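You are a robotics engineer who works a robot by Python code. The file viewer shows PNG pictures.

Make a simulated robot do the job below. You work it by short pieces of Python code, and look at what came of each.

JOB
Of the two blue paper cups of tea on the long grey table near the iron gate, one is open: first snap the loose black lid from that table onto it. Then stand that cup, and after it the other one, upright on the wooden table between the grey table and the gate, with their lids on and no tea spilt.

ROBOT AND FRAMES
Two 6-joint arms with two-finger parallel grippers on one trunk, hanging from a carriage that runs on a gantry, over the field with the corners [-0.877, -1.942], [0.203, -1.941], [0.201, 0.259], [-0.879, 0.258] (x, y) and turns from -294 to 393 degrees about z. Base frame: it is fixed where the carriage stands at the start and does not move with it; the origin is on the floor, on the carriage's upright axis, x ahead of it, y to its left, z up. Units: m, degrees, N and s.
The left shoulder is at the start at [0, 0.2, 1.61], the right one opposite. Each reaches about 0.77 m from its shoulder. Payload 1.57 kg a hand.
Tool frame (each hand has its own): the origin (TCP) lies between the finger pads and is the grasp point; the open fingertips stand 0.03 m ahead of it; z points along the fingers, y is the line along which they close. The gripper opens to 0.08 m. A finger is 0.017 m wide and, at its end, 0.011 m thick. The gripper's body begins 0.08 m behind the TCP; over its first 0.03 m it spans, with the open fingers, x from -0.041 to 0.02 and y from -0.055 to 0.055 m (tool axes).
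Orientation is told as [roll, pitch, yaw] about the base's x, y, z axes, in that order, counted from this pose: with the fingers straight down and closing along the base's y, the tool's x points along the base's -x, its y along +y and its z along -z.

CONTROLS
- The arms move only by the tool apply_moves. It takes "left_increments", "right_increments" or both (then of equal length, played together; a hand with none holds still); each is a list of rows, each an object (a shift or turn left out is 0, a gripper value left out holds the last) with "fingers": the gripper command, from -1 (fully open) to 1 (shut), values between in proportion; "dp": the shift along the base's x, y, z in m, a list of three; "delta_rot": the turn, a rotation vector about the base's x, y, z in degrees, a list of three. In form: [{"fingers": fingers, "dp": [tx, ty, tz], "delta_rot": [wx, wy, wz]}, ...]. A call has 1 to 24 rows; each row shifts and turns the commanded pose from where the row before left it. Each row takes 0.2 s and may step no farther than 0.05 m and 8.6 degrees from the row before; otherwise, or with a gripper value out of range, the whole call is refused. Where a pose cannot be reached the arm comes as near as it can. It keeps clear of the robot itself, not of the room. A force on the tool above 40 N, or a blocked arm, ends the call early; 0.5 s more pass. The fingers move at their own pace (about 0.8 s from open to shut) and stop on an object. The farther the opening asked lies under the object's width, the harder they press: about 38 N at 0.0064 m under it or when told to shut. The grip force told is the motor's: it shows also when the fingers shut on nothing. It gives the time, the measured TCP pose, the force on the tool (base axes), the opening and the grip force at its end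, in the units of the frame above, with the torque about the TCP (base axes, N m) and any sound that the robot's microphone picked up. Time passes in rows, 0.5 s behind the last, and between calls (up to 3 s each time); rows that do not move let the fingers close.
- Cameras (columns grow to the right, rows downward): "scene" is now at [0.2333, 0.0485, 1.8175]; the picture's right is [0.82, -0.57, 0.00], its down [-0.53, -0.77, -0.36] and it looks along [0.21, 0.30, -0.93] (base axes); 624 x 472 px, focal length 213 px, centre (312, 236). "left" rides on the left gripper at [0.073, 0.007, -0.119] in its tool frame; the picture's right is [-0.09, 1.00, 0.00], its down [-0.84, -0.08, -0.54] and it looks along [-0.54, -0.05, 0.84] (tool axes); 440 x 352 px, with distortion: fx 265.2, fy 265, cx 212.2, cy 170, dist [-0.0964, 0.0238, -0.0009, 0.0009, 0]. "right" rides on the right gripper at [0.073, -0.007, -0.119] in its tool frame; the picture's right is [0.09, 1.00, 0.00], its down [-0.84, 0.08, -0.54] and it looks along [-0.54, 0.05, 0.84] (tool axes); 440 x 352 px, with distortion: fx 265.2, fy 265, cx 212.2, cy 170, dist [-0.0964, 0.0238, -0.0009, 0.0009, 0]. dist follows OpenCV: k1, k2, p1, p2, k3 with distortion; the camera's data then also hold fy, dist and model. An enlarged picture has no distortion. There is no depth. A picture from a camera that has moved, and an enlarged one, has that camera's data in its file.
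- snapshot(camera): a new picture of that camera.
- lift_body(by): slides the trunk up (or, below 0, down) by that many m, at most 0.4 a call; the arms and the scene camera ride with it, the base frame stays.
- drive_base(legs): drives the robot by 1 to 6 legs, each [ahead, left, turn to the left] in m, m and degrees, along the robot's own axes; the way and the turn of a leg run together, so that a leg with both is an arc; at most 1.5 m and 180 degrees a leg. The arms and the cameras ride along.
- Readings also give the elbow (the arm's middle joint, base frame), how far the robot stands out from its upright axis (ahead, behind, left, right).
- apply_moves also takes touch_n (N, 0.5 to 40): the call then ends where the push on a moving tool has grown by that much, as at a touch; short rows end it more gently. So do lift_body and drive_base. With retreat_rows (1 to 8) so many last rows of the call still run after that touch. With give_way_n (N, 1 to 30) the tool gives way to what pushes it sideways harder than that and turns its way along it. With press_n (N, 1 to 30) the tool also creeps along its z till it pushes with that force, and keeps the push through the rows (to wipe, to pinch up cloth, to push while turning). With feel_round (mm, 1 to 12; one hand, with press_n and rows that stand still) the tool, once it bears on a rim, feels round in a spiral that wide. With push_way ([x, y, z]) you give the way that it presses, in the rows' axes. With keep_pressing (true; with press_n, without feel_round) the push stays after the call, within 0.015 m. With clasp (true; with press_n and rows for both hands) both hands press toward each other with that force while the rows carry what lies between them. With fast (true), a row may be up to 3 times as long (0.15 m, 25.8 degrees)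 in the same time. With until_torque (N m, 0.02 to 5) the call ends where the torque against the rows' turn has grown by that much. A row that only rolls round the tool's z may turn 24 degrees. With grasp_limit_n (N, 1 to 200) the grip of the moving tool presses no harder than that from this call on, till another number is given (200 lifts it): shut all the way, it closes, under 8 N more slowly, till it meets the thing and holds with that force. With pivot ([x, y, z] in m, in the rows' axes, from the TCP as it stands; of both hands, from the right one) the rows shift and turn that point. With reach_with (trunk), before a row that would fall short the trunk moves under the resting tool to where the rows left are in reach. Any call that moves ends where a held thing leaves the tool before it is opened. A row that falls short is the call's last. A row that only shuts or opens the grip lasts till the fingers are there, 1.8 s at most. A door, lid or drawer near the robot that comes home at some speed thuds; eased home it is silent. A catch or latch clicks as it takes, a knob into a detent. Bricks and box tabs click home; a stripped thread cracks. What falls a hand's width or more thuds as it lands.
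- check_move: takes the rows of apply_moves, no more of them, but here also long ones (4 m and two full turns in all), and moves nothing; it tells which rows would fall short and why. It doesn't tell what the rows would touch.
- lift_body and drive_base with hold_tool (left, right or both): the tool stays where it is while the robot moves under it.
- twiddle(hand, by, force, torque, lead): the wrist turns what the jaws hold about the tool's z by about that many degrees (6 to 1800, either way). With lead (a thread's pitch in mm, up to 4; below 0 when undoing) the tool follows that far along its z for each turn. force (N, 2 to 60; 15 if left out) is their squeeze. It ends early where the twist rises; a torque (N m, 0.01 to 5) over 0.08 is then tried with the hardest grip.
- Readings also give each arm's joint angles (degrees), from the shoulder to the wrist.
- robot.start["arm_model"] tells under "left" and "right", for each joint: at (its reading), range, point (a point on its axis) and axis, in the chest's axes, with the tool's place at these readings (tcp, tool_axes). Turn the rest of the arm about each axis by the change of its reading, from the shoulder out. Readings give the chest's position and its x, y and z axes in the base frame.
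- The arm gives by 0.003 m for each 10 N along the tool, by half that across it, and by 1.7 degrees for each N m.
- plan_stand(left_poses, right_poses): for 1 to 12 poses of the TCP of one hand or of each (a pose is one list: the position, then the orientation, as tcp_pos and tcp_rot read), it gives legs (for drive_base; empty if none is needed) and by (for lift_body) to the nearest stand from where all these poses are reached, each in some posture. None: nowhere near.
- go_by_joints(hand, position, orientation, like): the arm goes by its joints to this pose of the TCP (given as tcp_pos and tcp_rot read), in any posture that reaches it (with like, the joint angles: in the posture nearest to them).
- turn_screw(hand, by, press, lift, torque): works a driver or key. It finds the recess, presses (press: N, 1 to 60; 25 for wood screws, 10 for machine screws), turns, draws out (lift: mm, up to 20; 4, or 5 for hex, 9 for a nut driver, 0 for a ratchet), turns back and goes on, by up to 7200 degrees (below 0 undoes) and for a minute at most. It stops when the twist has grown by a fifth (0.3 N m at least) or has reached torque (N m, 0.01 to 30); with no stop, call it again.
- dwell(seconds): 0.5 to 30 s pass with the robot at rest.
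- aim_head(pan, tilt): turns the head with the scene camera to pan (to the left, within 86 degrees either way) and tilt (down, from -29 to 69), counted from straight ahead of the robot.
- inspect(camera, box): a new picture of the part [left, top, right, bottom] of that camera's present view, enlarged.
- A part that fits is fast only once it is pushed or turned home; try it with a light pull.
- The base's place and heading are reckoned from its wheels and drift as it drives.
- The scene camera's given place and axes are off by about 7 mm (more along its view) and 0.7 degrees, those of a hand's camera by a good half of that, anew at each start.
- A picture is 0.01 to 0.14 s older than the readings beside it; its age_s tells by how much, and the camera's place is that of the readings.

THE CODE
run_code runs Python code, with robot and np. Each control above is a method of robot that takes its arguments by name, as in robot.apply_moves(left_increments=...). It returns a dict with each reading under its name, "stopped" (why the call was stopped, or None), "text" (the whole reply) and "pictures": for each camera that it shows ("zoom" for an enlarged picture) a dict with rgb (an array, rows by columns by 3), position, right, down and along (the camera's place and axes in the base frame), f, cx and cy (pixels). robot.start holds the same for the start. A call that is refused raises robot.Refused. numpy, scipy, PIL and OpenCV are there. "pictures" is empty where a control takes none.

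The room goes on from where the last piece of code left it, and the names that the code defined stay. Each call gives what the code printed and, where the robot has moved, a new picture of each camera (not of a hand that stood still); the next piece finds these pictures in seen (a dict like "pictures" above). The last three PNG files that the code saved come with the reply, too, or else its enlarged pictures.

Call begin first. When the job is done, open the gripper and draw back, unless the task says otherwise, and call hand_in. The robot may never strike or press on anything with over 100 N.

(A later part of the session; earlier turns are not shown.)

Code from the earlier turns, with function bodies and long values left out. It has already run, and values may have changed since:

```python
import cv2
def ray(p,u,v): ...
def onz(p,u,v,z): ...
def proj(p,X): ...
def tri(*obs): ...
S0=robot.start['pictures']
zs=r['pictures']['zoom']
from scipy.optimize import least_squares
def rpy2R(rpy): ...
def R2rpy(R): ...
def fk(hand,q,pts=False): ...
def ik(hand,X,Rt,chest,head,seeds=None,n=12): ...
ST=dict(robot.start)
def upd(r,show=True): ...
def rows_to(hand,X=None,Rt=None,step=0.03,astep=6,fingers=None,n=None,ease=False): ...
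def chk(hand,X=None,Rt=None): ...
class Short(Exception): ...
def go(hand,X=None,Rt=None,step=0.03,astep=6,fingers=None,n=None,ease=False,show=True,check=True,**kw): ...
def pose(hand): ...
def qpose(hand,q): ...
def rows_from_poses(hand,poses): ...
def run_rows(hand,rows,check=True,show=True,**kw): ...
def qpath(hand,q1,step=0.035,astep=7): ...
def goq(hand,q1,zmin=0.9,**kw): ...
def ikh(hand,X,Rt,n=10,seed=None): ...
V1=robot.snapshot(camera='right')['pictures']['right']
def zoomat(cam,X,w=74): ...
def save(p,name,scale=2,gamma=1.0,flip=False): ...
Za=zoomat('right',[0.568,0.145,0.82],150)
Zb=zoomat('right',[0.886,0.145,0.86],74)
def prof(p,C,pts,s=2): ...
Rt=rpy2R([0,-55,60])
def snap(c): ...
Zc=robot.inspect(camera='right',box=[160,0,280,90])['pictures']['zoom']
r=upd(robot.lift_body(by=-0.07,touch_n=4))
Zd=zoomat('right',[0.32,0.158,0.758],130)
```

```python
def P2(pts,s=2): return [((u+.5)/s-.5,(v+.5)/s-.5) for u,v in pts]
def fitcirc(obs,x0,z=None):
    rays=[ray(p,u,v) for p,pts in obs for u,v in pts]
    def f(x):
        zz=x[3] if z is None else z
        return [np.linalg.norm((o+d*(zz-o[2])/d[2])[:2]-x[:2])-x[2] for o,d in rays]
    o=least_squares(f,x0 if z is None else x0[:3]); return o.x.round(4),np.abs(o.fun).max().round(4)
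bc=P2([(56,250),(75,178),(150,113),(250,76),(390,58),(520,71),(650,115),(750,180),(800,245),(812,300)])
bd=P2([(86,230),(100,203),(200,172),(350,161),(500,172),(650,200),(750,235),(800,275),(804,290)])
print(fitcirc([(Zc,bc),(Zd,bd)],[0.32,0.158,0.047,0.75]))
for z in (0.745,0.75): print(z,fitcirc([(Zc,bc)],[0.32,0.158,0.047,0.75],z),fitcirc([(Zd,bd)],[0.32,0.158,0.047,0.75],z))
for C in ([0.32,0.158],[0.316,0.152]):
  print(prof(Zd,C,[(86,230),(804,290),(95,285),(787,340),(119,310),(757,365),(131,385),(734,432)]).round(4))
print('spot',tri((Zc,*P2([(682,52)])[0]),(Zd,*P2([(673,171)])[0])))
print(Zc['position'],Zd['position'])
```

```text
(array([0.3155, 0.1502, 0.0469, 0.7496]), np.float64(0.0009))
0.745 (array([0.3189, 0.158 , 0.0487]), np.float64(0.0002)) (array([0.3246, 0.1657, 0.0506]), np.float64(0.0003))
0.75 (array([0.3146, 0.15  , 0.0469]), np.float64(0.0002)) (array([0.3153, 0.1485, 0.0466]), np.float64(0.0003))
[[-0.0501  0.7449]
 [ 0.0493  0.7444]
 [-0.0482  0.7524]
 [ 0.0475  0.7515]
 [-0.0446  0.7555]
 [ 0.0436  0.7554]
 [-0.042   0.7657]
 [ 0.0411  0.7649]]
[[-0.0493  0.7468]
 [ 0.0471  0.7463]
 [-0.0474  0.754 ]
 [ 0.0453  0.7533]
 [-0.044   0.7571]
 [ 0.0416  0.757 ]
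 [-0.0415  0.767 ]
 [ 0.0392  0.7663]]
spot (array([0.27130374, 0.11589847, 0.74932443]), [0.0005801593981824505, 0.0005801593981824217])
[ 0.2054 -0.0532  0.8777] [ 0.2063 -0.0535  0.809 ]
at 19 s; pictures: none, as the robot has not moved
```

```python
r=upd(robot.lift_body(by=0.23))
assert ST['right_tcp_pos'][2]>1.0
r=upd(robot.drive_base(legs=[[0,0,90],[0.05,-0.19,0]]))
r=upd(robot.aim_head(pan=-30,tilt=69))
print(r['text'])
```

```text
stopped: None
left [0.365, 0.2004, 1.3537] [0.5, -83.9, -0.4] F [0.9, -0.5, -0.1] T [0.01, 0.02, 0.02] w 0.0801 0.1 q [0.0, -23.7, 0.0, 134.8, 0.0, -27.4, -0.1]
right [0.2695, 0.0686, 1.0304] [-0.8, -55.2, 60.5] F [0.1, -0.4, -0.9] T [-0.03, 0.02, 0.0] w 0.0803 0.0 q [-31.8, -1.5, 0.0, 59.6, 75.5, -23.2, -91.5]
base [0.0009, -0.0001, -0.0] chest [0.0002, 0.0005, 1.6144] {}
stopped: None
left [-0.0149, 0.4133, 1.3535] [0.6, -83.7, 90.7] F [-0.2, 0.2, -0.4] T [0.03, 0.01, -0.03] w 0.0801 0.0 q [0.0, -23.6, 0.0, 135.1, 0.0, -27.7, -0.1]
right [0.1181, 0.3218, 1.0303] [-0.8, -55.2, 151.7] F [0.2, 0.6, -0.3] T [-0.01, -0.04, 0.0] w 0.0803 0.1 q [-31.8, -1.7, 0.0, 60.0, 74.9, -23.3, -90.9]
base [0.1929, 0.0561, 91.3] chest [0.191, 0.0537, 1.6147] {}
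stopped: None
left [-0.0145, 0.4135, 1.3535] [0.5, -83.7, 90.8] F [0.1, 0.2, -0.5] T [-0.02, 0.0, 0.0] w 0.0801 0.0 q [0.0, -23.6, 0.0, 135.1, 0.0, -27.7, -0.1]
right [0.1185, 0.3219, 1.0303] [-0.8, -55.2, 151.7] F [-0.2, -0.1, -0.1] T [-0.02, -0.01, -0.02] w 0.0803 0.1 q [-31.8, -1.7, 0.0, 60.0, 74.9, -23.3, -90.8]
base [0.1933, 0.0563, 91.3] chest [0.1914, 0.0539, 1.6147] {}
time_s: 30.1
left_tcp_pos: [-0.0145, 0.4135, 1.3535]
left_tcp_rot: [0.5, -83.7, 90.8]
left_wrist_force: [0.1, 0.2, -0.5]
left_ft_torque: [-0.02, 0.0, 0.0]
left_width: 0.0801
left_grip_force: 0.0
left_joint angles: [0.0, -23.6, 0.0, 135.1, 0.0, -27.7, -0.1]
left_elbow: [-0.0028, -0.0415, 1.323]
right_tcp_pos: [0.1185, 0.3219, 1.0303]
right_tcp_rot: [-0.8, -55.2, 151.7]
right_wrist_force: [-0.2, -0.1, -0.1]
right_ft_torque: [-0.02, -0.01, -0.02]
right_width: 0.0803
right_grip_force: 0.1
right_joint angles: [-31.8, -1.7, 0.0, 60.0, 74.9, -23.3, -90.8]
right_elbow: [0.3795, 0.0786, 1.3075]
trunk travel left (down, up): [-0.614, 0.022]
robot x, y, heading: [0.1933, 0.0563, 91.3]
stands out: [0.395, 0.148, 0.263, 0.286]
chest position: [0.1914, 0.0539, 1.6147]
chest axes: [[-0.0227, 0.9997, 0.0], [-0.9997, -0.0227, 0.0], [0.0, 0.0, 1.0]]
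head pan, tilt: [-30.0, 68.7]
at 30 s; pictures: scene, right, left
```

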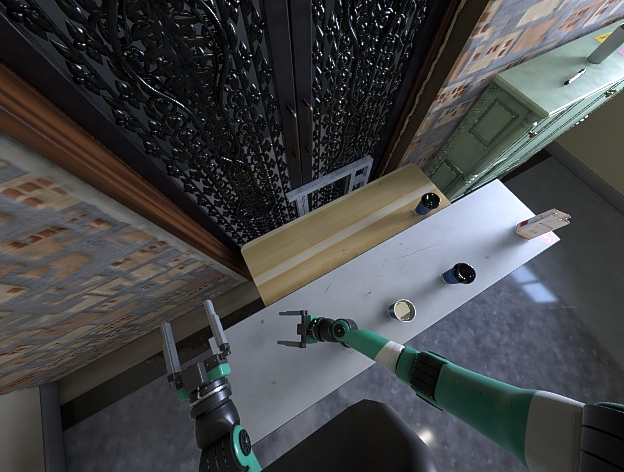

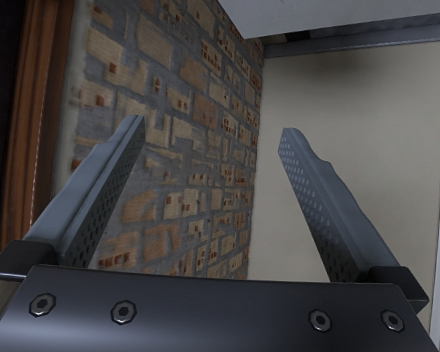

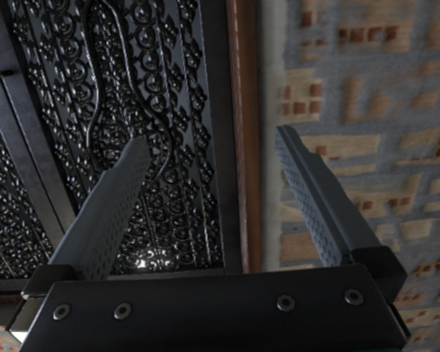

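```python
SC2=seen['scene']
RD=rpy2R([0,0,90])
for X in ([0.315,0.15,0.92],[0.315,0.15,0.90],[0.56,0.143,0.93],[0.56,0.143,0.90]):
    print(X,[q.round(0) for q in ikh('right',X,RD,seed=[0,0,0,50,0,-45,0])])
q=ikh('right',[0.315,0.15,0.90],RD,seed=[0,0,0,50,0,-45,0])[0]
r=goq('right',q,zmin=0.87)
```

```text
[0.315, 0.15, 0.92] [array([-38., -15.,   0.,  68.,   0., -53.,  40.])]
[0.315, 0.15, 0.9] [array([-38., -12.,   0.,  58.,   0., -46.,  40.])]
[0.56, 0.143, 0.93] []
[0.56, 0.143, 0.9] [array([ 65.,   2.,   0.,  44.,   0., -46., -63.])]
stopped: None
left [-0.0145, 0.4135, 1.3535] [0.5, -83.7, 90.8] F [-0.4, -0.8, 0.6] T [0.04, 0.0, -0.01] w 0.0801 0.1 q [0.0, -23.6, 0.0, 135.1, 0.0, -27.7, -0.1]
right [0.3141, 0.1493, 0.9023] [0.0, -0.1, 90.1] F [0.6, 0.2, -0.5] T [0.01, 0.0, -0.02] w 0.0803 0.1 q [-39.3, -11.8, 0.0, 58.8, 0.1, -47.1, 40.4]
base [0.1933, 0.0563, 91.3] chest [0.1914, 0.0539, 1.6147] {}
at 34 s; pictures: scene, right
```

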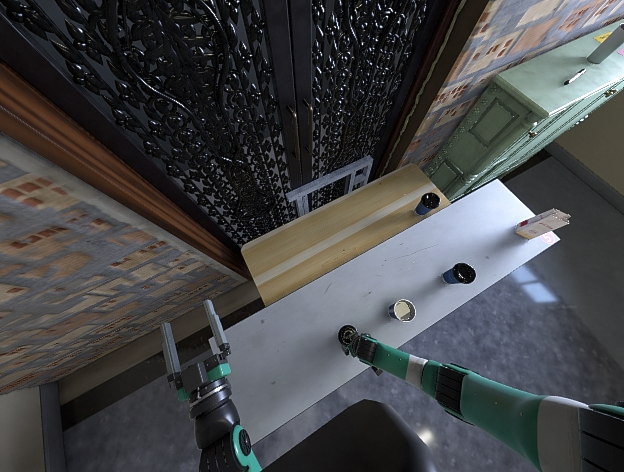

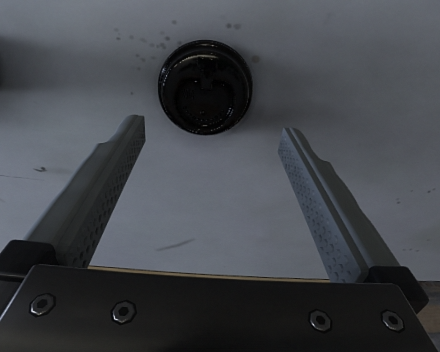

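```python
r=goq('left',[0,-30,0,30,0,55,0],zmin=0.9,show=False)
r=goq('left',[-76,-30,0,30,0,55,0],zmin=0.9)
```

```text
Traceback (most recent call last):
  File "code16", line 2, in <module>
    r=goq('left',[0,-30,0,30,0,55,0],zmin=0.9,show=False)
  File "code8", line 33, in goq
    r=run_rows(hand,rows,**kw)
  File "code8", line 11, in run_rows
    if 'every row' not in t: raise Short(t)
                             ^^^^^^^^^^^^^^
Short: left hand would fall short: row 6 (row 6: the arm can't take that pose from this posture; short by 0.018 m and 1.0 degrees; another posture of the arm reaches the last pose; with reach_with the robot looks for a place from which the rows are in reach)
at 34 s; pictures: scene
```

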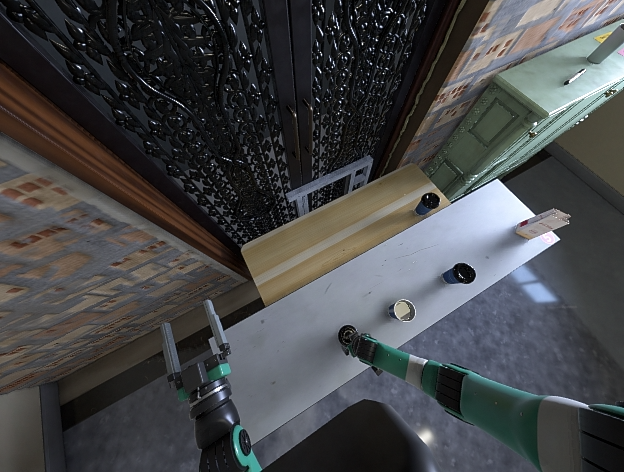

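```python
def gbj(hand,q):
    X,Rt=qpose(hand,q)
    return upd(robot.go_by_joints(hand=hand,position=X.tolist(),orientation=R2rpy(Rt).tolist(),like=[float(a) for a in q]))
for q in ([0,-25,0,45,0,35,0],[-76,-25,0,45,0,35,0],[-76,-35,0,32,0,58,0]): print(qpose('left',q)[0])
r=gbj('left',[0,-40,0,40,0,55,0])
```

```text
[-0.01118342  0.18491687  0.96465462]
[0.12264508 0.08511396 0.96465462]
[-0.01557884  0.04728045  0.9853212 ]
stopped: None
left [-0.0075, 0.0319, 0.9977] [-0.2, -55.1, 91.5] F [0.4, 0.3, 0.1] T [0.06, 0.02, -0.01] w 0.0801 0.0 q [-0.4, -40.0, 0.0, 40.0, 0.3, 55.1, 0.2]
right [0.3139, 0.1493, 0.9023] [0.1, 0.0, 90.1] F [-0.6, 0.1, 0.2] T [-0.01, -0.01, -0.01] w 0.0803 0.1 q [-39.3, -11.7, 0.0, 58.8, 0.1, -47.1, 40.4]
base [0.1933, 0.0563, 91.3] chest [0.1914, 0.0539, 1.6147] {}
at 37 s; pictures: scene, left
```

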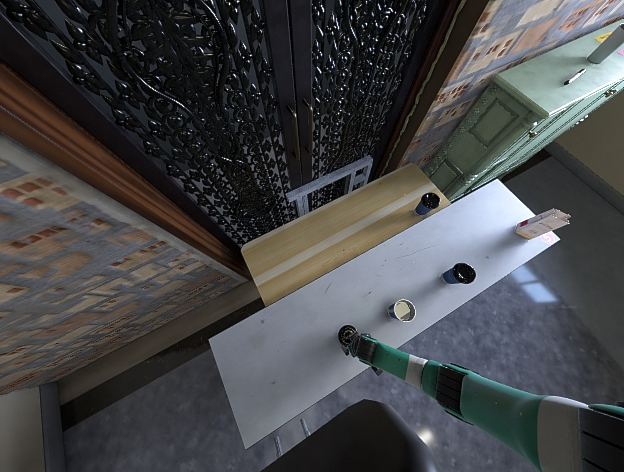

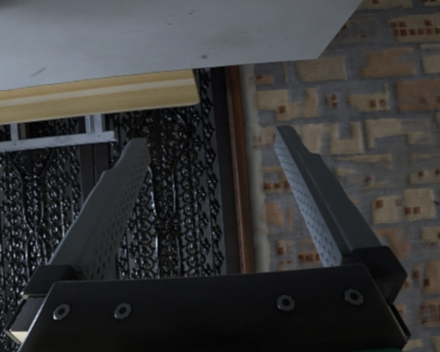

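```python
VL0=seen['left']
r=goq('left',[-76,-40,0,40,0,55,0],zmin=0.9,show=False)
r=goq('left',[-76,-15,0,25,0,40,0],zmin=0.9,show=False)
V5=snap('right')
Ze=robot.inspect(camera='right',box=[140,30,275,142])['pictures']['zoom']
r=upd(robot.lift_body(by=-0.07,touch_n=4))
V6=snap('right')
Zf=robot.inspect(camera='right',box=[120,35,305,183])['pictures']['zoom']
save(Ze,'a.png',2,0.6);save(Zf,'b.png',2,0.6)
```

```text
stopped: None
left [0.1207, 0.0818, 0.8626] [0.5, -49.9, 15.1] F [-0.3, 0.5, -0.5] T [0.03, 0.0, 0.01] w 0.0801 0.0 q [-72.5, -16.0, 0.0, 26.8, -3.7, 39.2, 0.5]
right [0.3156, 0.151, 0.8303] [0.1, 0.1, 90.1] F [0.8, 0.6, -0.3] T [-0.03, 0.0, 0.03] w 0.0803 0.0 q [-39.2, -11.6, 0.0, 58.2, 0.1, -46.6, 40.3]
base [0.1933, 0.0563, 91.3] chest [0.1922, 0.0553, 1.5451] {}
at 46 s; pictures: scene, right, left, a.png, b.png
```

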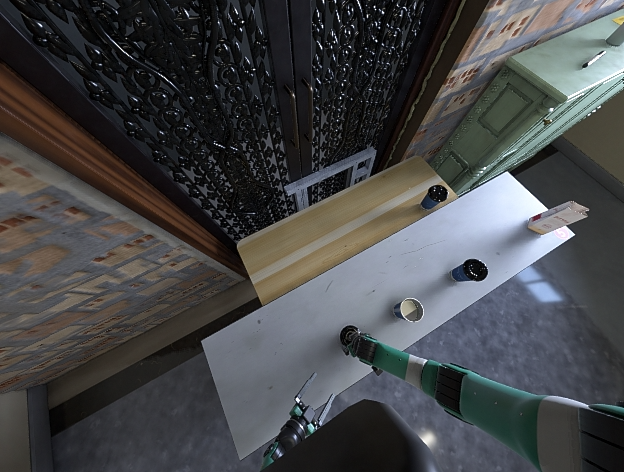

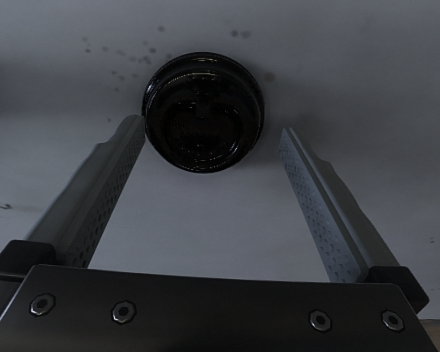

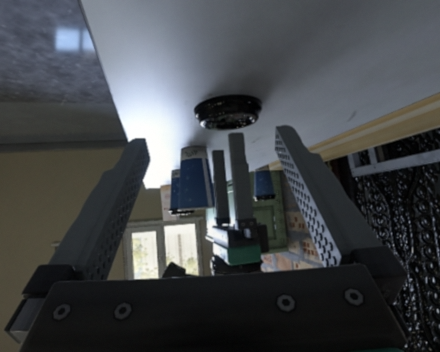

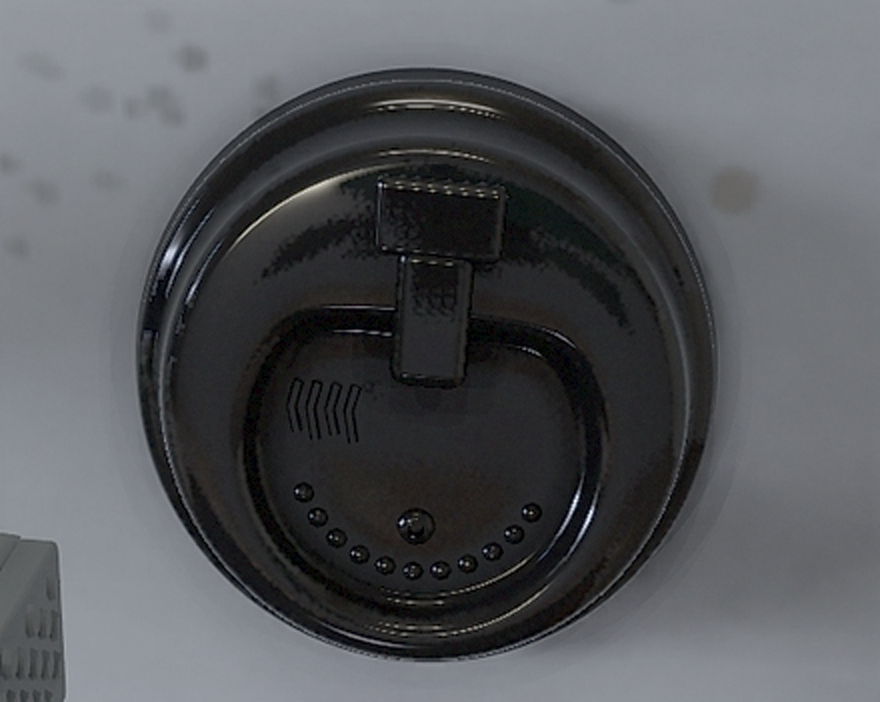

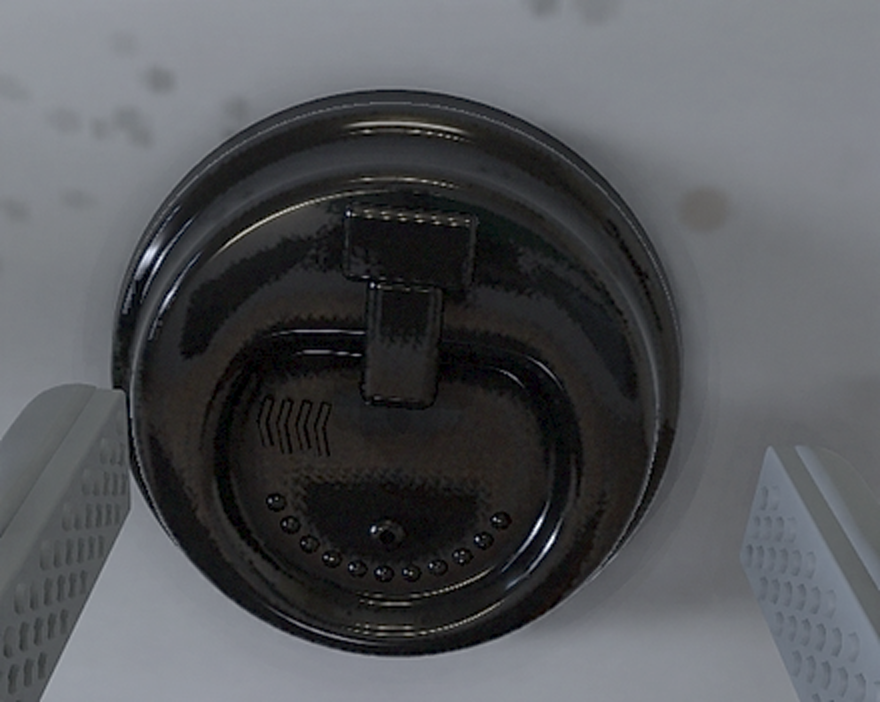

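```python
X,Rt=pose('right')
def totool(P,hand='right'):
    X,Rt=pose(hand); return Rt.T@(np.array(P)-X)
tips=P2([(125,391),(130,505),(772,447),(741,555)])
for u,v in tips:
    o,d=ray(Zf,u,v); ot=totool(o); dt=Rt.T@d
    print((ot+dt*(0.0305-ot[2])/dt[2]).round(4))
print(totool(Zf['position']))
be=P2([(137,370),(152,265),(210,165),(300,95),(420,68),(540,92),(640,165),(700,265),(717,360)])
bf=P2([(112,360),(130,270),(190,172),(280,111),(390,90),(500,111),(600,175),(660,260),(683,360)])
print(fitcirc([(Ze,be),(Zf,bf)],[0.32,0.158,0.047,0.75]))
print(fitcirc([(Ze,be)],[0.32,0.158,0.047,0.75],0.7496),fitcirc([(Zf,bf)],[0.32,0.158,0.047,0.75],0.7496))
Zg=zoomat('left',[0.317,0.15,0.78],110)
save(Zg,'a.png',2,0.7)
```

```text
[ 0.0122 -0.0417  0.0305]
[-0.0044 -0.0418  0.0305]
[0.0124 0.0442 0.0305]
[-0.0042  0.0439  0.0305]
[ 0.07452178 -0.00646039 -0.12028158]
(array([0.3214, 0.1539, 0.0479, 0.7551]), np.float64(0.0003))
(array([0.3213, 0.1556, 0.0489]), np.float64(0.0002)) (array([0.3215, 0.1561, 0.0493]), np.float64(0.0003))
at 46 s; pictures: a.png
```

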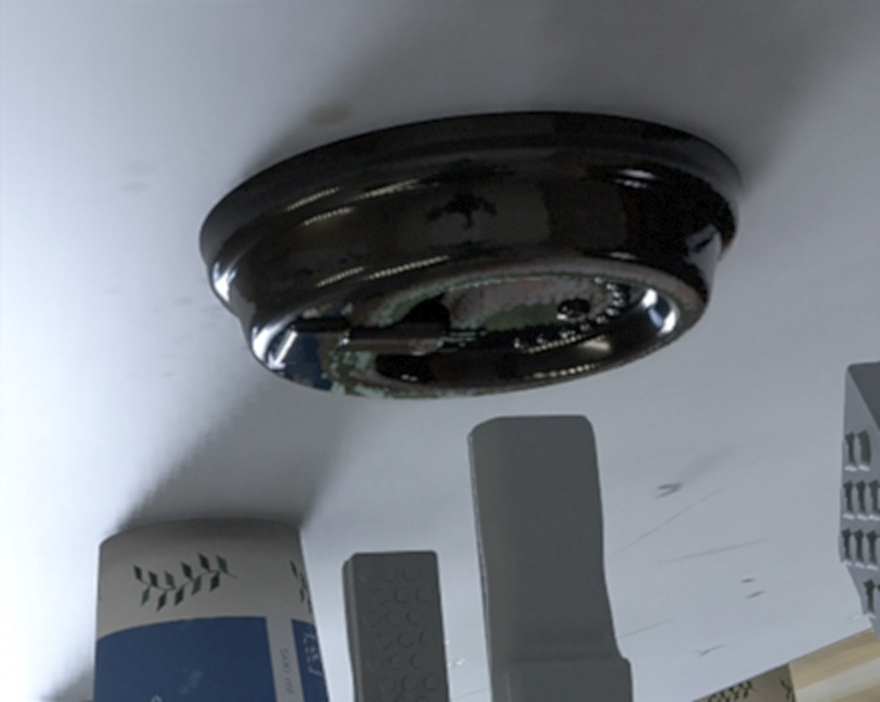

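```python
def onplane(p,u,v,ax,val):
    o,d=ray(p,u,v); return o+d*(val-o[ax])/d[ax]
print(onplane(Zg,*P2([(533,416)])[0],0,0.3156-0.047),onplane(Zg,*P2([(393,552)])[0],0,0.3156+0.041))
print(fitcirc([(Zg,P2([(199,240),(230,192),(310,150),(420,120),(540,111),(650,125),(720,155),(742,185)]))],[0.32,0.158,0.047,0.75],0.7496))
r=go('right',[0.3221,0.160,0.830],RD,step=0.005)
r=upd(robot.lift_body(by=-0.023,touch_n=3))
Zf=robot.inspect(camera='right',box=[120,45,305,193])['pictures']['zoom']
Zg=zoomat('left',[0.322,0.16,0.77],110)
save(Zf,'a.png',2,0.6);save(Zg,'b.png',2,0.7)
```

```text
[0.2686     0.14877581 0.8036103 ] [0.3566     0.14864011 0.80454143]
(array([0.3336, 0.1615, 0.0484]), np.float64(0.0006))
stopped: None
left [0.1208, 0.0819, 0.8626] [0.5, -49.9, 15.1] F [0.3, -0.6, 0.4] T [-0.01, 0.0, -0.01] w 0.0801 0.0 q [-72.4, -15.9, 0.0, 26.6, -3.7, 39.3, 0.5]
right [0.3209, 0.1584, 0.8318] [0.1, 0.1, 90.1] F [-0.7, 0.2, -0.2] T [-0.02, -0.01, 0.01] w 0.0803 0.1 q [-34.3, -11.0, 0.0, 57.8, 0.2, -46.8, 35.3]
base [0.1933, 0.0563, 91.3] chest [0.1922, 0.0553, 1.5451] {}
stopped: None
left [0.1207, 0.0836, 0.8385] [0.4, -50.0, 15.2] F [0.4, -0.3, -0.1] T [0.0, -0.05, -0.03] w 0.0801 0.0 q [-72.8, -16.1, 0.0, 27.0, -3.3, 39.1, 0.5]
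right [0.3195, 0.1583, 0.8086] [0.1, 0.0, 90.1] F [-0.1, -0.1, -0.6] T [-0.03, -0.01, -0.01] w 0.0803 0.0 q [-34.3, -11.3, 0.0, 58.3, 0.1, -47.1, 35.3]
base [0.1933, 0.0563, 91.3] chest [0.1938, 0.0539, 1.5217] {}
at 49 s; pictures: scene, right, left, a.png, b.png
```

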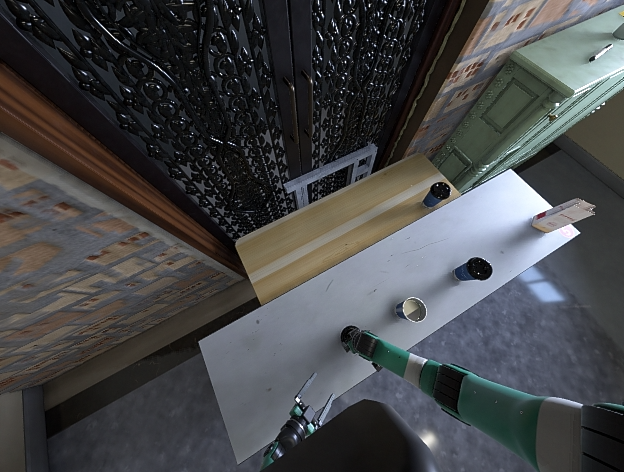

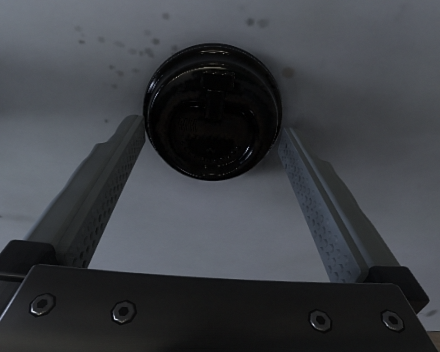

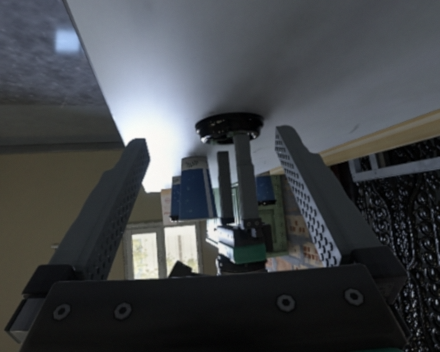

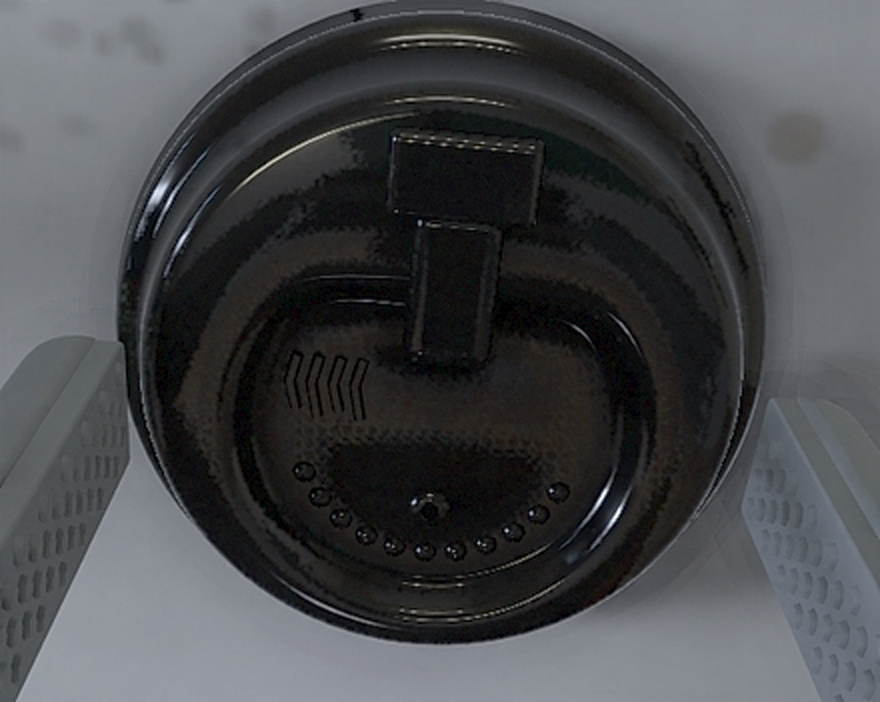

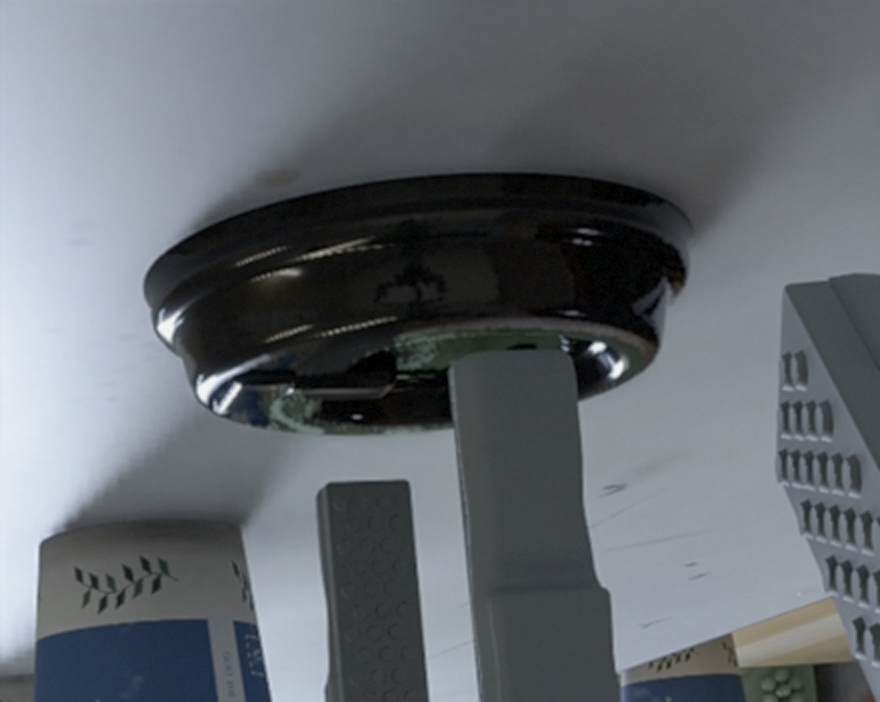

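```python
def nudge(hand,d,n=None,rot=None,fingers=None,hold=0,**kw):
    d=np.array(d,float); w=np.zeros(3) if rot is None else np.array(rot,float)
    if n is None: n=int(max(1,np.ceil(np.linalg.norm(d)/0.005),np.ceil(np.linalg.norm(w)/3)))
    rows=[{'dp':(d/n).tolist(),'delta_rot':(w/n).tolist()} for i in range(n)]+[{'dp':[0,0,0]} for i in range(hold)]
    if fingers is not None:
        for x in rows: x['fingers']=fingers
    return run_rows(hand,rows,**kw)
r=nudge('right',[0,0,-0.016],n=12,touch_n=2.5)
Zf=robot.inspect(camera='right',box=[115,40,315,200])['pictures']['zoom']
Zg=zoomat('left',[0.322,0.16,0.77],110)
save(Zf,'a.png',2,0.6);save(Zg,'b.png',2,0.7)
```

```text
stopped: stopped in row 8 (right hand): the force on the tool changed by as much as was asked; the commanded pose now lies on the row's line, as far along as the tool got
left [0.1206, 0.0834, 0.8384] [0.4, -50.0, 15.1] F [0.0, -0.4, -0.4] T [0.01, -0.01, 0.02] w 0.0801 0.0 q [-72.5, -16.1, 0.0, 27.0, -3.6, 39.1, 0.5]
right [0.3216, 0.159, 0.8006] [0.0, 0.0, 90.1] F [-0.3, 0.0, 0.3] T [-0.02, 0.0, -0.03] w 0.0803 0.0 q [-34.3, -9.5, 0.0, 53.8, 0.1, -44.3, 35.3]
base [0.1933, 0.0563, 91.3] chest [0.1938, 0.0539, 1.5216] {}
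at 51 s; pictures: scene, right, a.png, b.png
```

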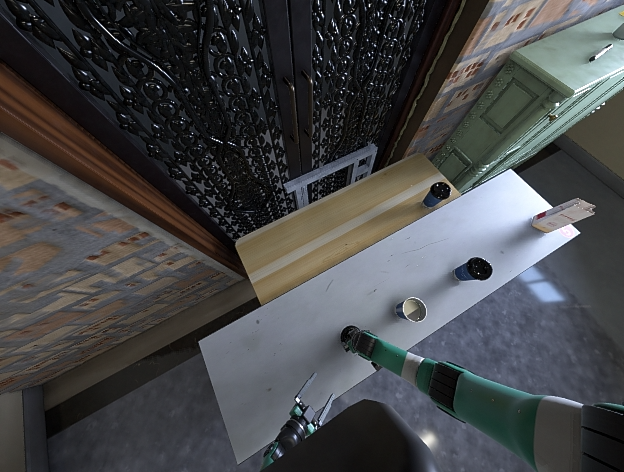

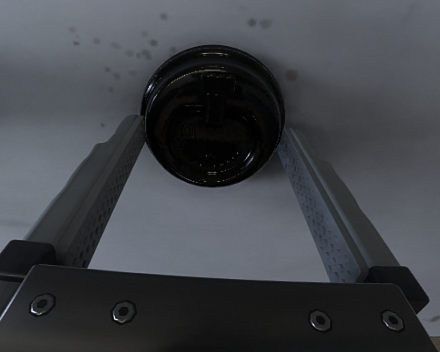

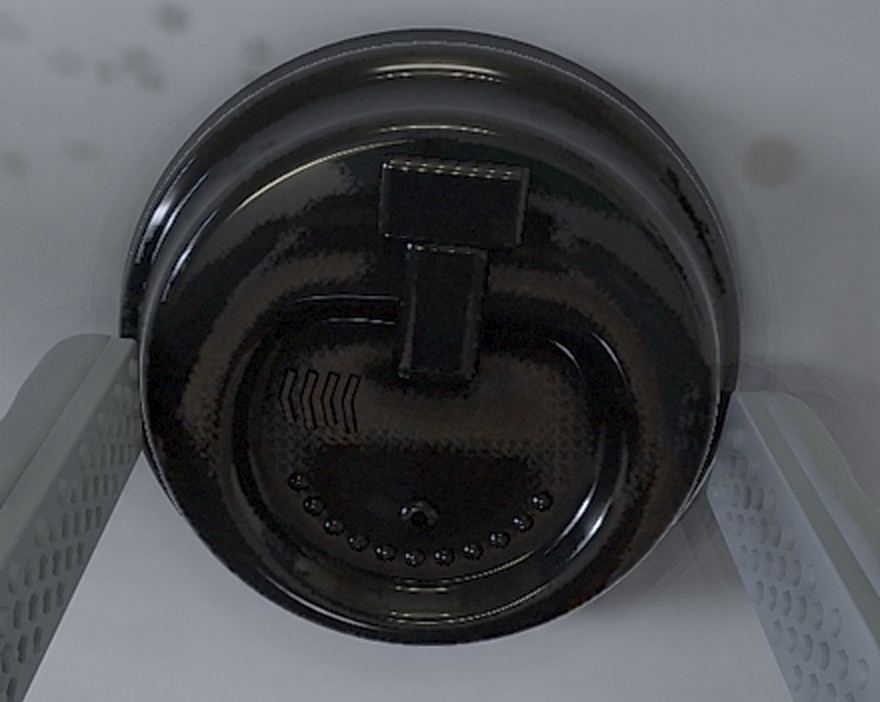

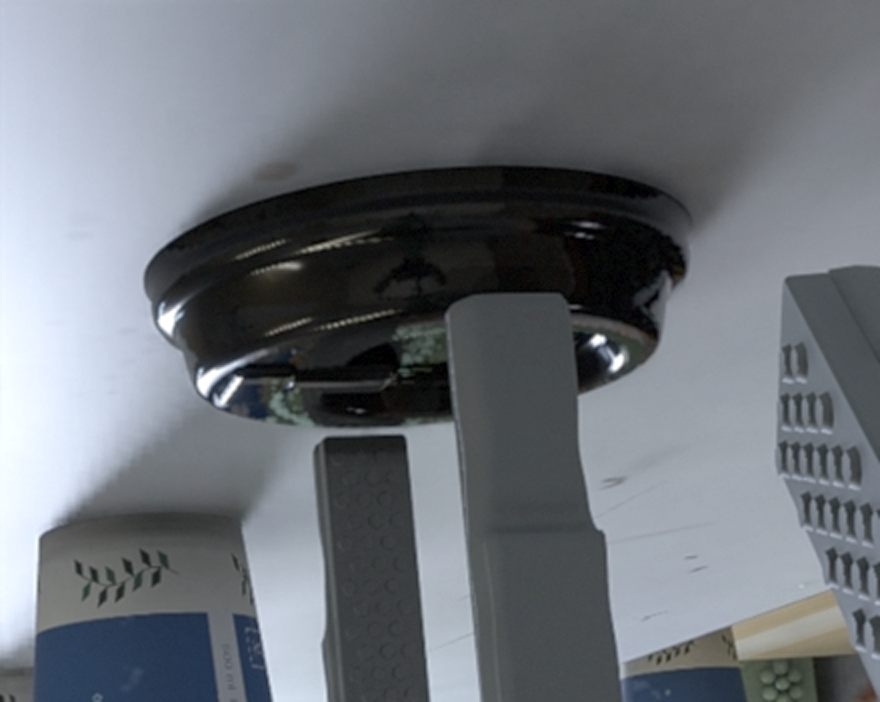

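```python
r=nudge('right',[0,0,-0.009],n=12,touch_n=4)
r=upd(robot.dwell(seconds=0.5))
Zf=robot.inspect(camera='right',box=[115,40,315,200])['pictures']['zoom']
Zg=zoomat('left',[0.322,0.16,0.77],110)
save(Zf,'a.png',2,0.6);save(Zg,'b.png',2,0.7)
```

```text
stopped: stopped in row 4 (right hand): the force on the tool changed by as much as was asked; the commanded pose now lies on the row's line, as far along as the tool got
left [0.1205, 0.0834, 0.8383] [0.4, -50.0, 15.1] F [-0.2, 0.1, 0.1] T [0.02, 0.01, -0.01] w 0.0801 0.1 q [-72.5, -16.1, 0.0, 27.0, -3.6, 39.1, 0.5]
right [0.3216, 0.1593, 0.8005] [0.0, 0.1, 90.1] F [-0.9, 0.3, 0.6] T [-0.07, -0.01, 0.06] w 0.0803 0.1 q [-34.2, -9.4, 0.0, 53.7, 0.0, -44.4, 35.4]
base [0.1933, 0.0563, 91.3] chest [0.1938, 0.0539, 1.5216] {}
stopped: None
left [0.1205, 0.0834, 0.8384] [0.4, -50.0, 15.1] F [0.0, -0.6, 0.0] T [0.02, 0.02, 0.01] w 0.0801 0.1 q [-72.5, -16.1, 0.0, 27.0, -3.6, 39.1, 0.5]
right [0.3216, 0.1593, 0.8006] [-0.1, 0.1, 90.1] F [0.3, -0.7, 0.4] T [-0.04, -0.06, -0.01] w 0.0803 0.1 q [-34.2, -9.4, 0.0, 53.7, 0.1, -44.3, 35.3]
base [0.1933, 0.0563, 91.3] chest [0.1939, 0.0538, 1.5217] {}
at 53 s; pictures: scene, a.png, b.png
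```

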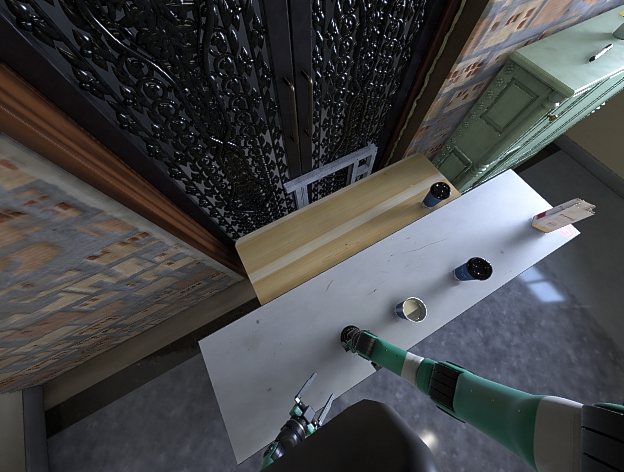

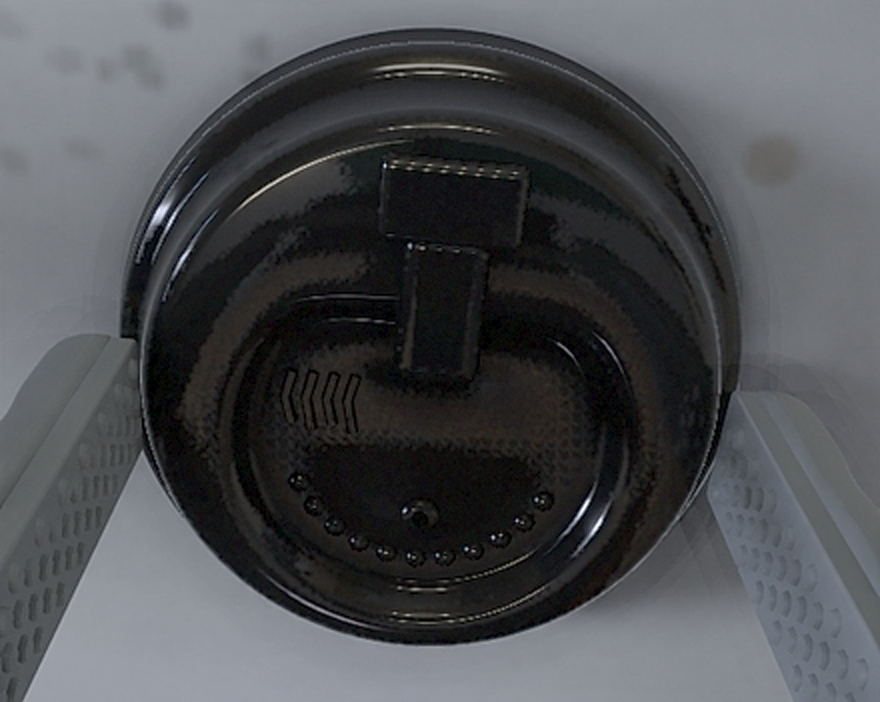

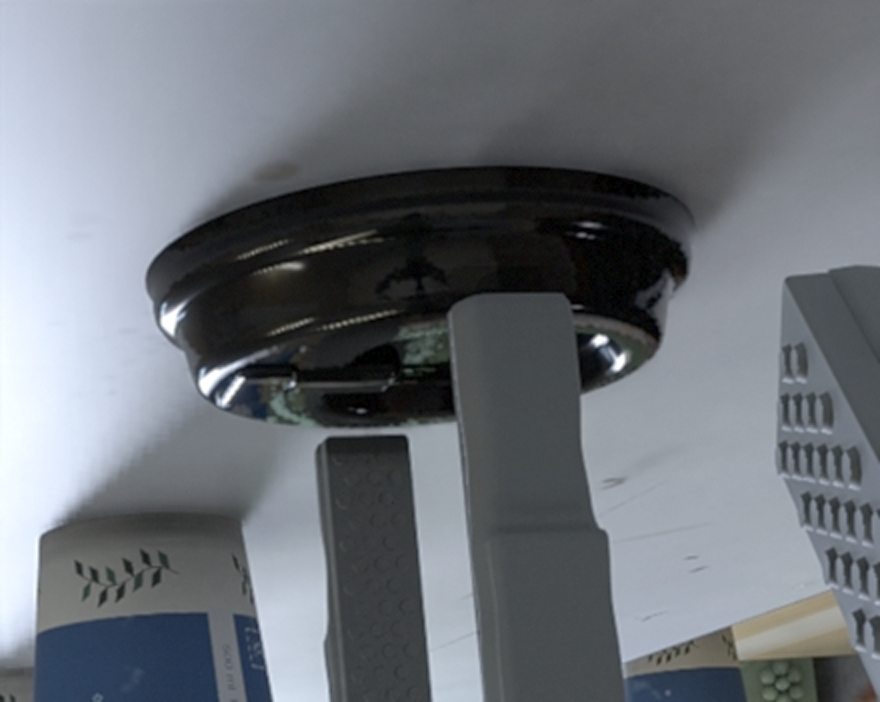

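```python
def ft(hand='right',s=1.0):
    r=upd(robot.dwell(seconds=s),False); print(hand,ST[hand+'_tcp_pos'],ST[hand+'_tcp_rot'],'F',ST[hand+'_wrist_force'],'T',ST[hand+'_ft_torque'],'w',ST[hand+'_width'],ST[hand+'_grip_force']); return r
r=nudge('right',[0,0,-0.002],n=2,hold=3)
print(r['text'])
r=ft()
print(r['text'])
r=nudge('right',[0,0,0.004],n=2,show=False); r=ft()
```

```text
stopped: None
left [0.1209, 0.0835, 0.8384] [0.4, -50.0, 15.1] F [-0.2, 0.0, -0.3] T [-0.01, 0.01, 0.0] w 0.0801 0.2 q [-72.5, -16.1, 0.0, 26.9, -3.6, 39.1, 0.5]
right [0.3214, 0.1589, 0.8001] [-0.4, 0.0, 90.1] F [-0.1, 0.5, 8.1] T [-0.02, -0.33, 0.0] w 0.0803 0.0 q [-35.0, -9.1, 0.0, 53.1, -0.5, -44.3, 36.6]
base [0.1933, 0.0563, 91.3] chest [0.194, 0.0539, 1.5217] {}
time_s: 54.1
left_tcp_pos: [0.1209, 0.0835, 0.8384]
left_tcp_rot: [0.4, -50.0, 15.1]
left_wrist_force: [-0.2, 0.0, -0.3]
left_mean force: [0.02, 0.13, -0.12]
left_ft_torque: [-0.01, 0.01, 0.0]
left_width: 0.0801
left_grip_force: 0.2
left_joint angles: [-72.5, -16.1, 0.0, 26.9, -3.6, 39.1, 0.5]
left_elbow: [-0.0536, 0.0344, 1.2199]
right_tcp_pos: [0.3214, 0.1589, 0.8001]
right_tcp_rot: [-0.4, 0.0, 90.1]
right_wrist_force: [-0.1, 0.5, 8.1]
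right_mean force: [0.18, -0.58, 7.15]
right_ft_torque: [-0.02, -0.33, 0.0]
right_width: 0.0803
right_grip_force: 0.0
right_joint angles: [-35.0, -9.1, 0.0, 53.1, -0.5, -44.3, 36.6]
right_elbow: [0.4023, 0.0468, 1.2181]
right joints allow a turn about the tool's z of: [130.0, -210.0]
trunk travel left (down, up): [-0.521, 0.115]
robot x, y, heading: [0.1933, 0.0563, 91.3]
stands out: [0.291, 0.094, 0.32, 0.288]
chest position: [0.194, 0.0539, 1.5217]
chest axes: [[-0.0227, 0.9997, 0.0001], [-0.9997, -0.0227, -0.0002], [-0.0002, -0.0001, 1.0]]
head pan, tilt: [-30.0, 68.7]
right [0.3214, 0.1589, 0.8001] [-0.4, 0.0, 90.1] F [0.4, 0.7, 5.9] T [0.03, -0.31, 0.03] w 0.0803 0.0
time_s: 55.1
left_tcp_pos: [0.1208, 0.0835, 0.8384]
left_tcp_rot: [0.4, -50.0, 15.1]
left_wrist_force: [-0.2, -0.4, 0.2]
left_mean force: [-0.05, -0.01, 0.27]
left_ft_torque: [0.0, 0.0, -0.01]
left_width: 0.0801
left_grip_force: 0.1
left_joint angles: [-72.5, -16.1, 0.0, 27.0, -3.6, 39.1, 0.5]
left_elbow: [-0.0547, 0.0323, 1.2224]
right_tcp_pos: [0.3214, 0.1589, 0.8001]
right_tcp_rot: [-0.4, 0.0, 90.1]
right_wrist_force: [0.4, 0.7, 5.9]
right_mean force: [0.48, -0.27, 7.17]
right_ft_torque: [0.03, -0.31, 0.03]
right_width: 0.0803
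right_grip_force: 0.0
right_joint angles: [-35.1, -9.1, 0.0, 53.2, -0.5, -44.3, 36.6]
right_elbow: [0.4023, 0.0468, 1.2181]
trunk travel left (down, up): [-0.521, 0.115]
robot x, y, heading: [0.1933, 0.0563, 91.3]
stands out: [0.291, 0.094, 0.32, 0.288]
chest position: [0.194, 0.0539, 1.5217]
chest axes: [[-0.0226, 0.9997, 0.0001], [-0.9997, -0.0226, -0.0002], [-0.0002, -0.0001, 1.0]]
head pan, tilt: [-30.0, 68.7]
right [0.3198, 0.1584, 0.8025] [0.1, 0.1, 90.2] F [0.1, -1.0, -0.2] T [0.01, 0.0, -0.01] w 0.0803 0.2
at 57 s; pictures: scene
```

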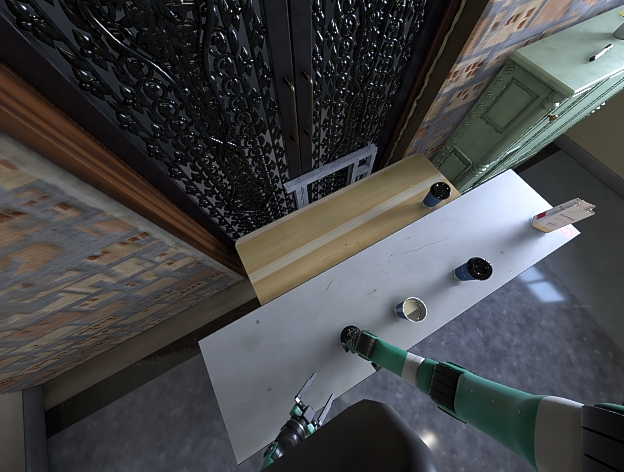

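```python
def meanft(hand='right',n=4):
    F=[];T=[]
    for i in range(n):
        r=upd(robot.dwell(seconds=0.5),False); F.append(r[hand+'_mean force']); T.append(r[hand+'_ft_torque'])
    return np.mean(F,0),np.mean(T,0)
def probe(dx,dy=0):
    nudge('right',[dx,dy,0],n=1,hold=1,show=False)
    r=nudge('right',[0,0,-0.008],n=10,touch_n=3,show=False)
    p=ST['right_tcp_pos']
    if r['stopped']: nudge('right',[0,0,-0.0012],n=1,hold=2,show=False)
    F,T=meanft(n=3)
    print(p,ST['right_tcp_pos'],bool(r['stopped']),'F',F.round(1),'T',T.round(3),'cx %.3f cy %.3f'%((-T[1]-0.03*F[0])/max(F[2],.5),(T[0]-0.03*F[1])/max(F[2],.5)))
    return F,T
F,T=probe(0.0008)
```

```text
[0.3222, 0.1583, 0.8] [0.3222, 0.1583, 0.7998] True F [ 0.6 -0.3  3.4] T [-0.017  0.097  0.033] cx -0.034 cy -0.003
at 62 s; pictures: scene
```

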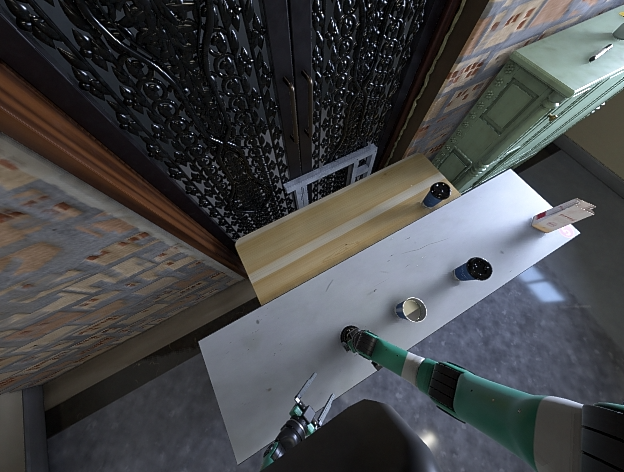

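```python
nudge('right',[0,0,0.006],n=2,show=False)
nudge('right',[-0.0004,-0.019,0],n=4,hold=1,show=False)
r=nudge('right',[0,0,-0.012],n=14,touch_n=3)
F,T=meanft(); print(F,T)
Zf=robot.inspect(camera='right',box=[115,40,315,220])['pictures']['zoom']
Zg=zoomat('left',[0.322,0.16,0.77],110)
save(Zf,'a.png',2,0.6);save(Zg,'b.png',2,0.7)
```

```text
stopped: None
left [0.1205, 0.0834, 0.8384] [0.4, -50.0, 15.1] F [0.8, 0.5, -0.2] T [0.01, -0.04, -0.01] w 0.0801 0.1 q [-72.5, -16.1, 0.0, 27.0, -3.6, 39.1, 0.5]
right [0.3215, 0.1391, 0.7922] [0.1, 0.0, 90.2] F [0.6, -1.2, 0.3] T [0.01, 0.02, -0.02] w 0.0803 0.0 q [-40.2, -10.2, 0.0, 51.0, 0.1, -40.8, 41.2]
base [0.1933, 0.0563, 91.3] chest [0.1938, 0.0539, 1.5217] {}
[0.0275 0.08   0.085 ] [ 0.0075 -0.005  -0.005 ]
at 69 s; pictures: scene, right, a.png, b.png
```

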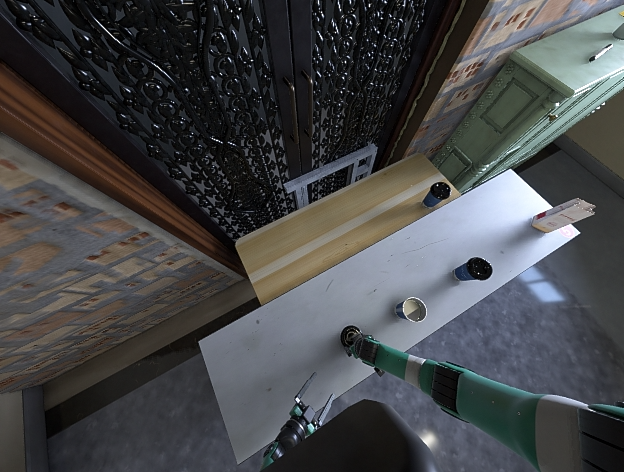

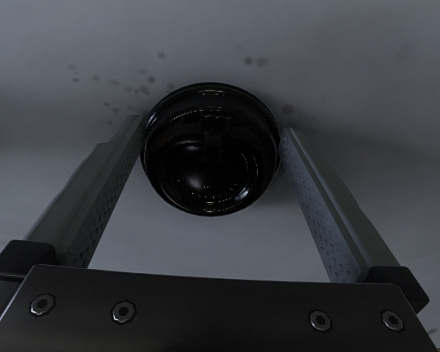

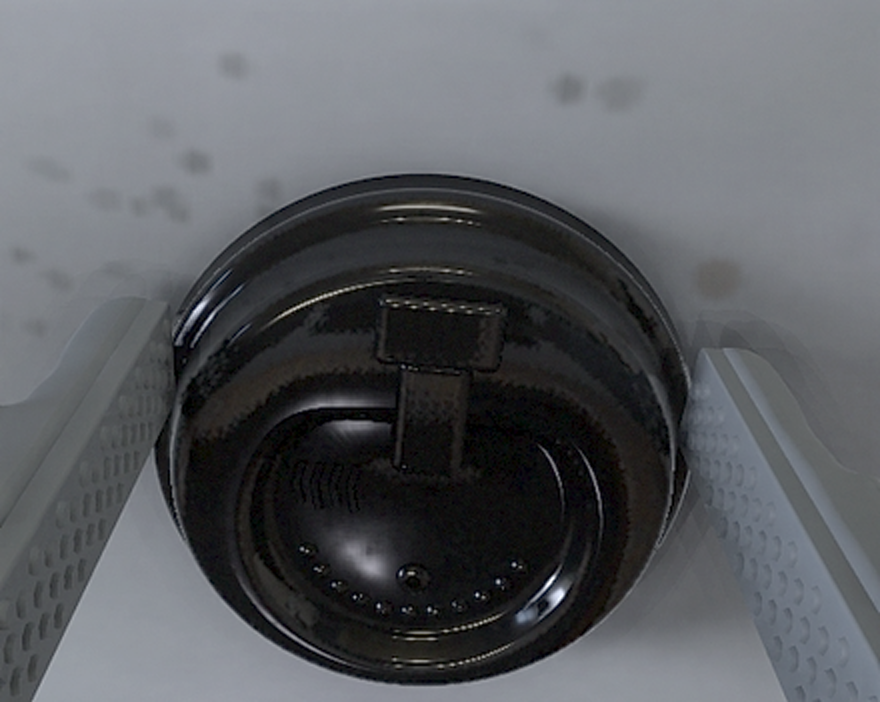

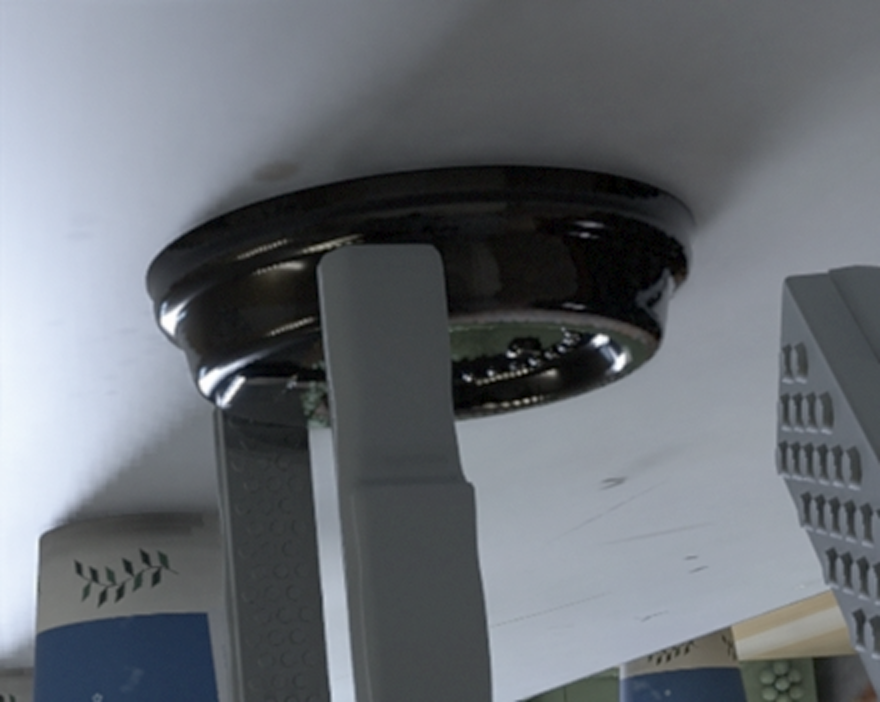

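```python
def lidL():
    Z=robot.inspect(camera='left',box=[180,95,290,183])['pictures']['zoom']
    g=cv2.GaussianBlur(Z['rgb'].astype(np.float32).mean(2),(0,0),1)
    out=[]
    for row in (100,110,120):
        idx=np.where(g[row]<35)[0]
        out.append((int(idx.min()),int(idx.max())) if len(idx) else None)
    return Z,out
Z,o=lidL(); print(o)
for i in range(4):
    nudge('right',[0,0.003,0],n=3,hold=1,show=False)
    Z,o2=lidL(); print(ST['right_tcp_pos'],o2)
    if abs(o2[1][0]-o[1][0])>2 and abs(o2[1][1]-o[1][1])>2: break
Zf=robot.inspect(camera='right',box=[115,40,315,220])['pictures']['zoom']
save(Zf,'a.png',2,0.6);save(Z,'b.png',2,0.7)
```

```text
[(88, 327), (74, 329), (65, 331)]
[0.3214, 0.1428, 0.7937] [(93, 333), (79, 333), (70, 335)]
at 70 s; pictures: scene, right, a.png, b.png
```

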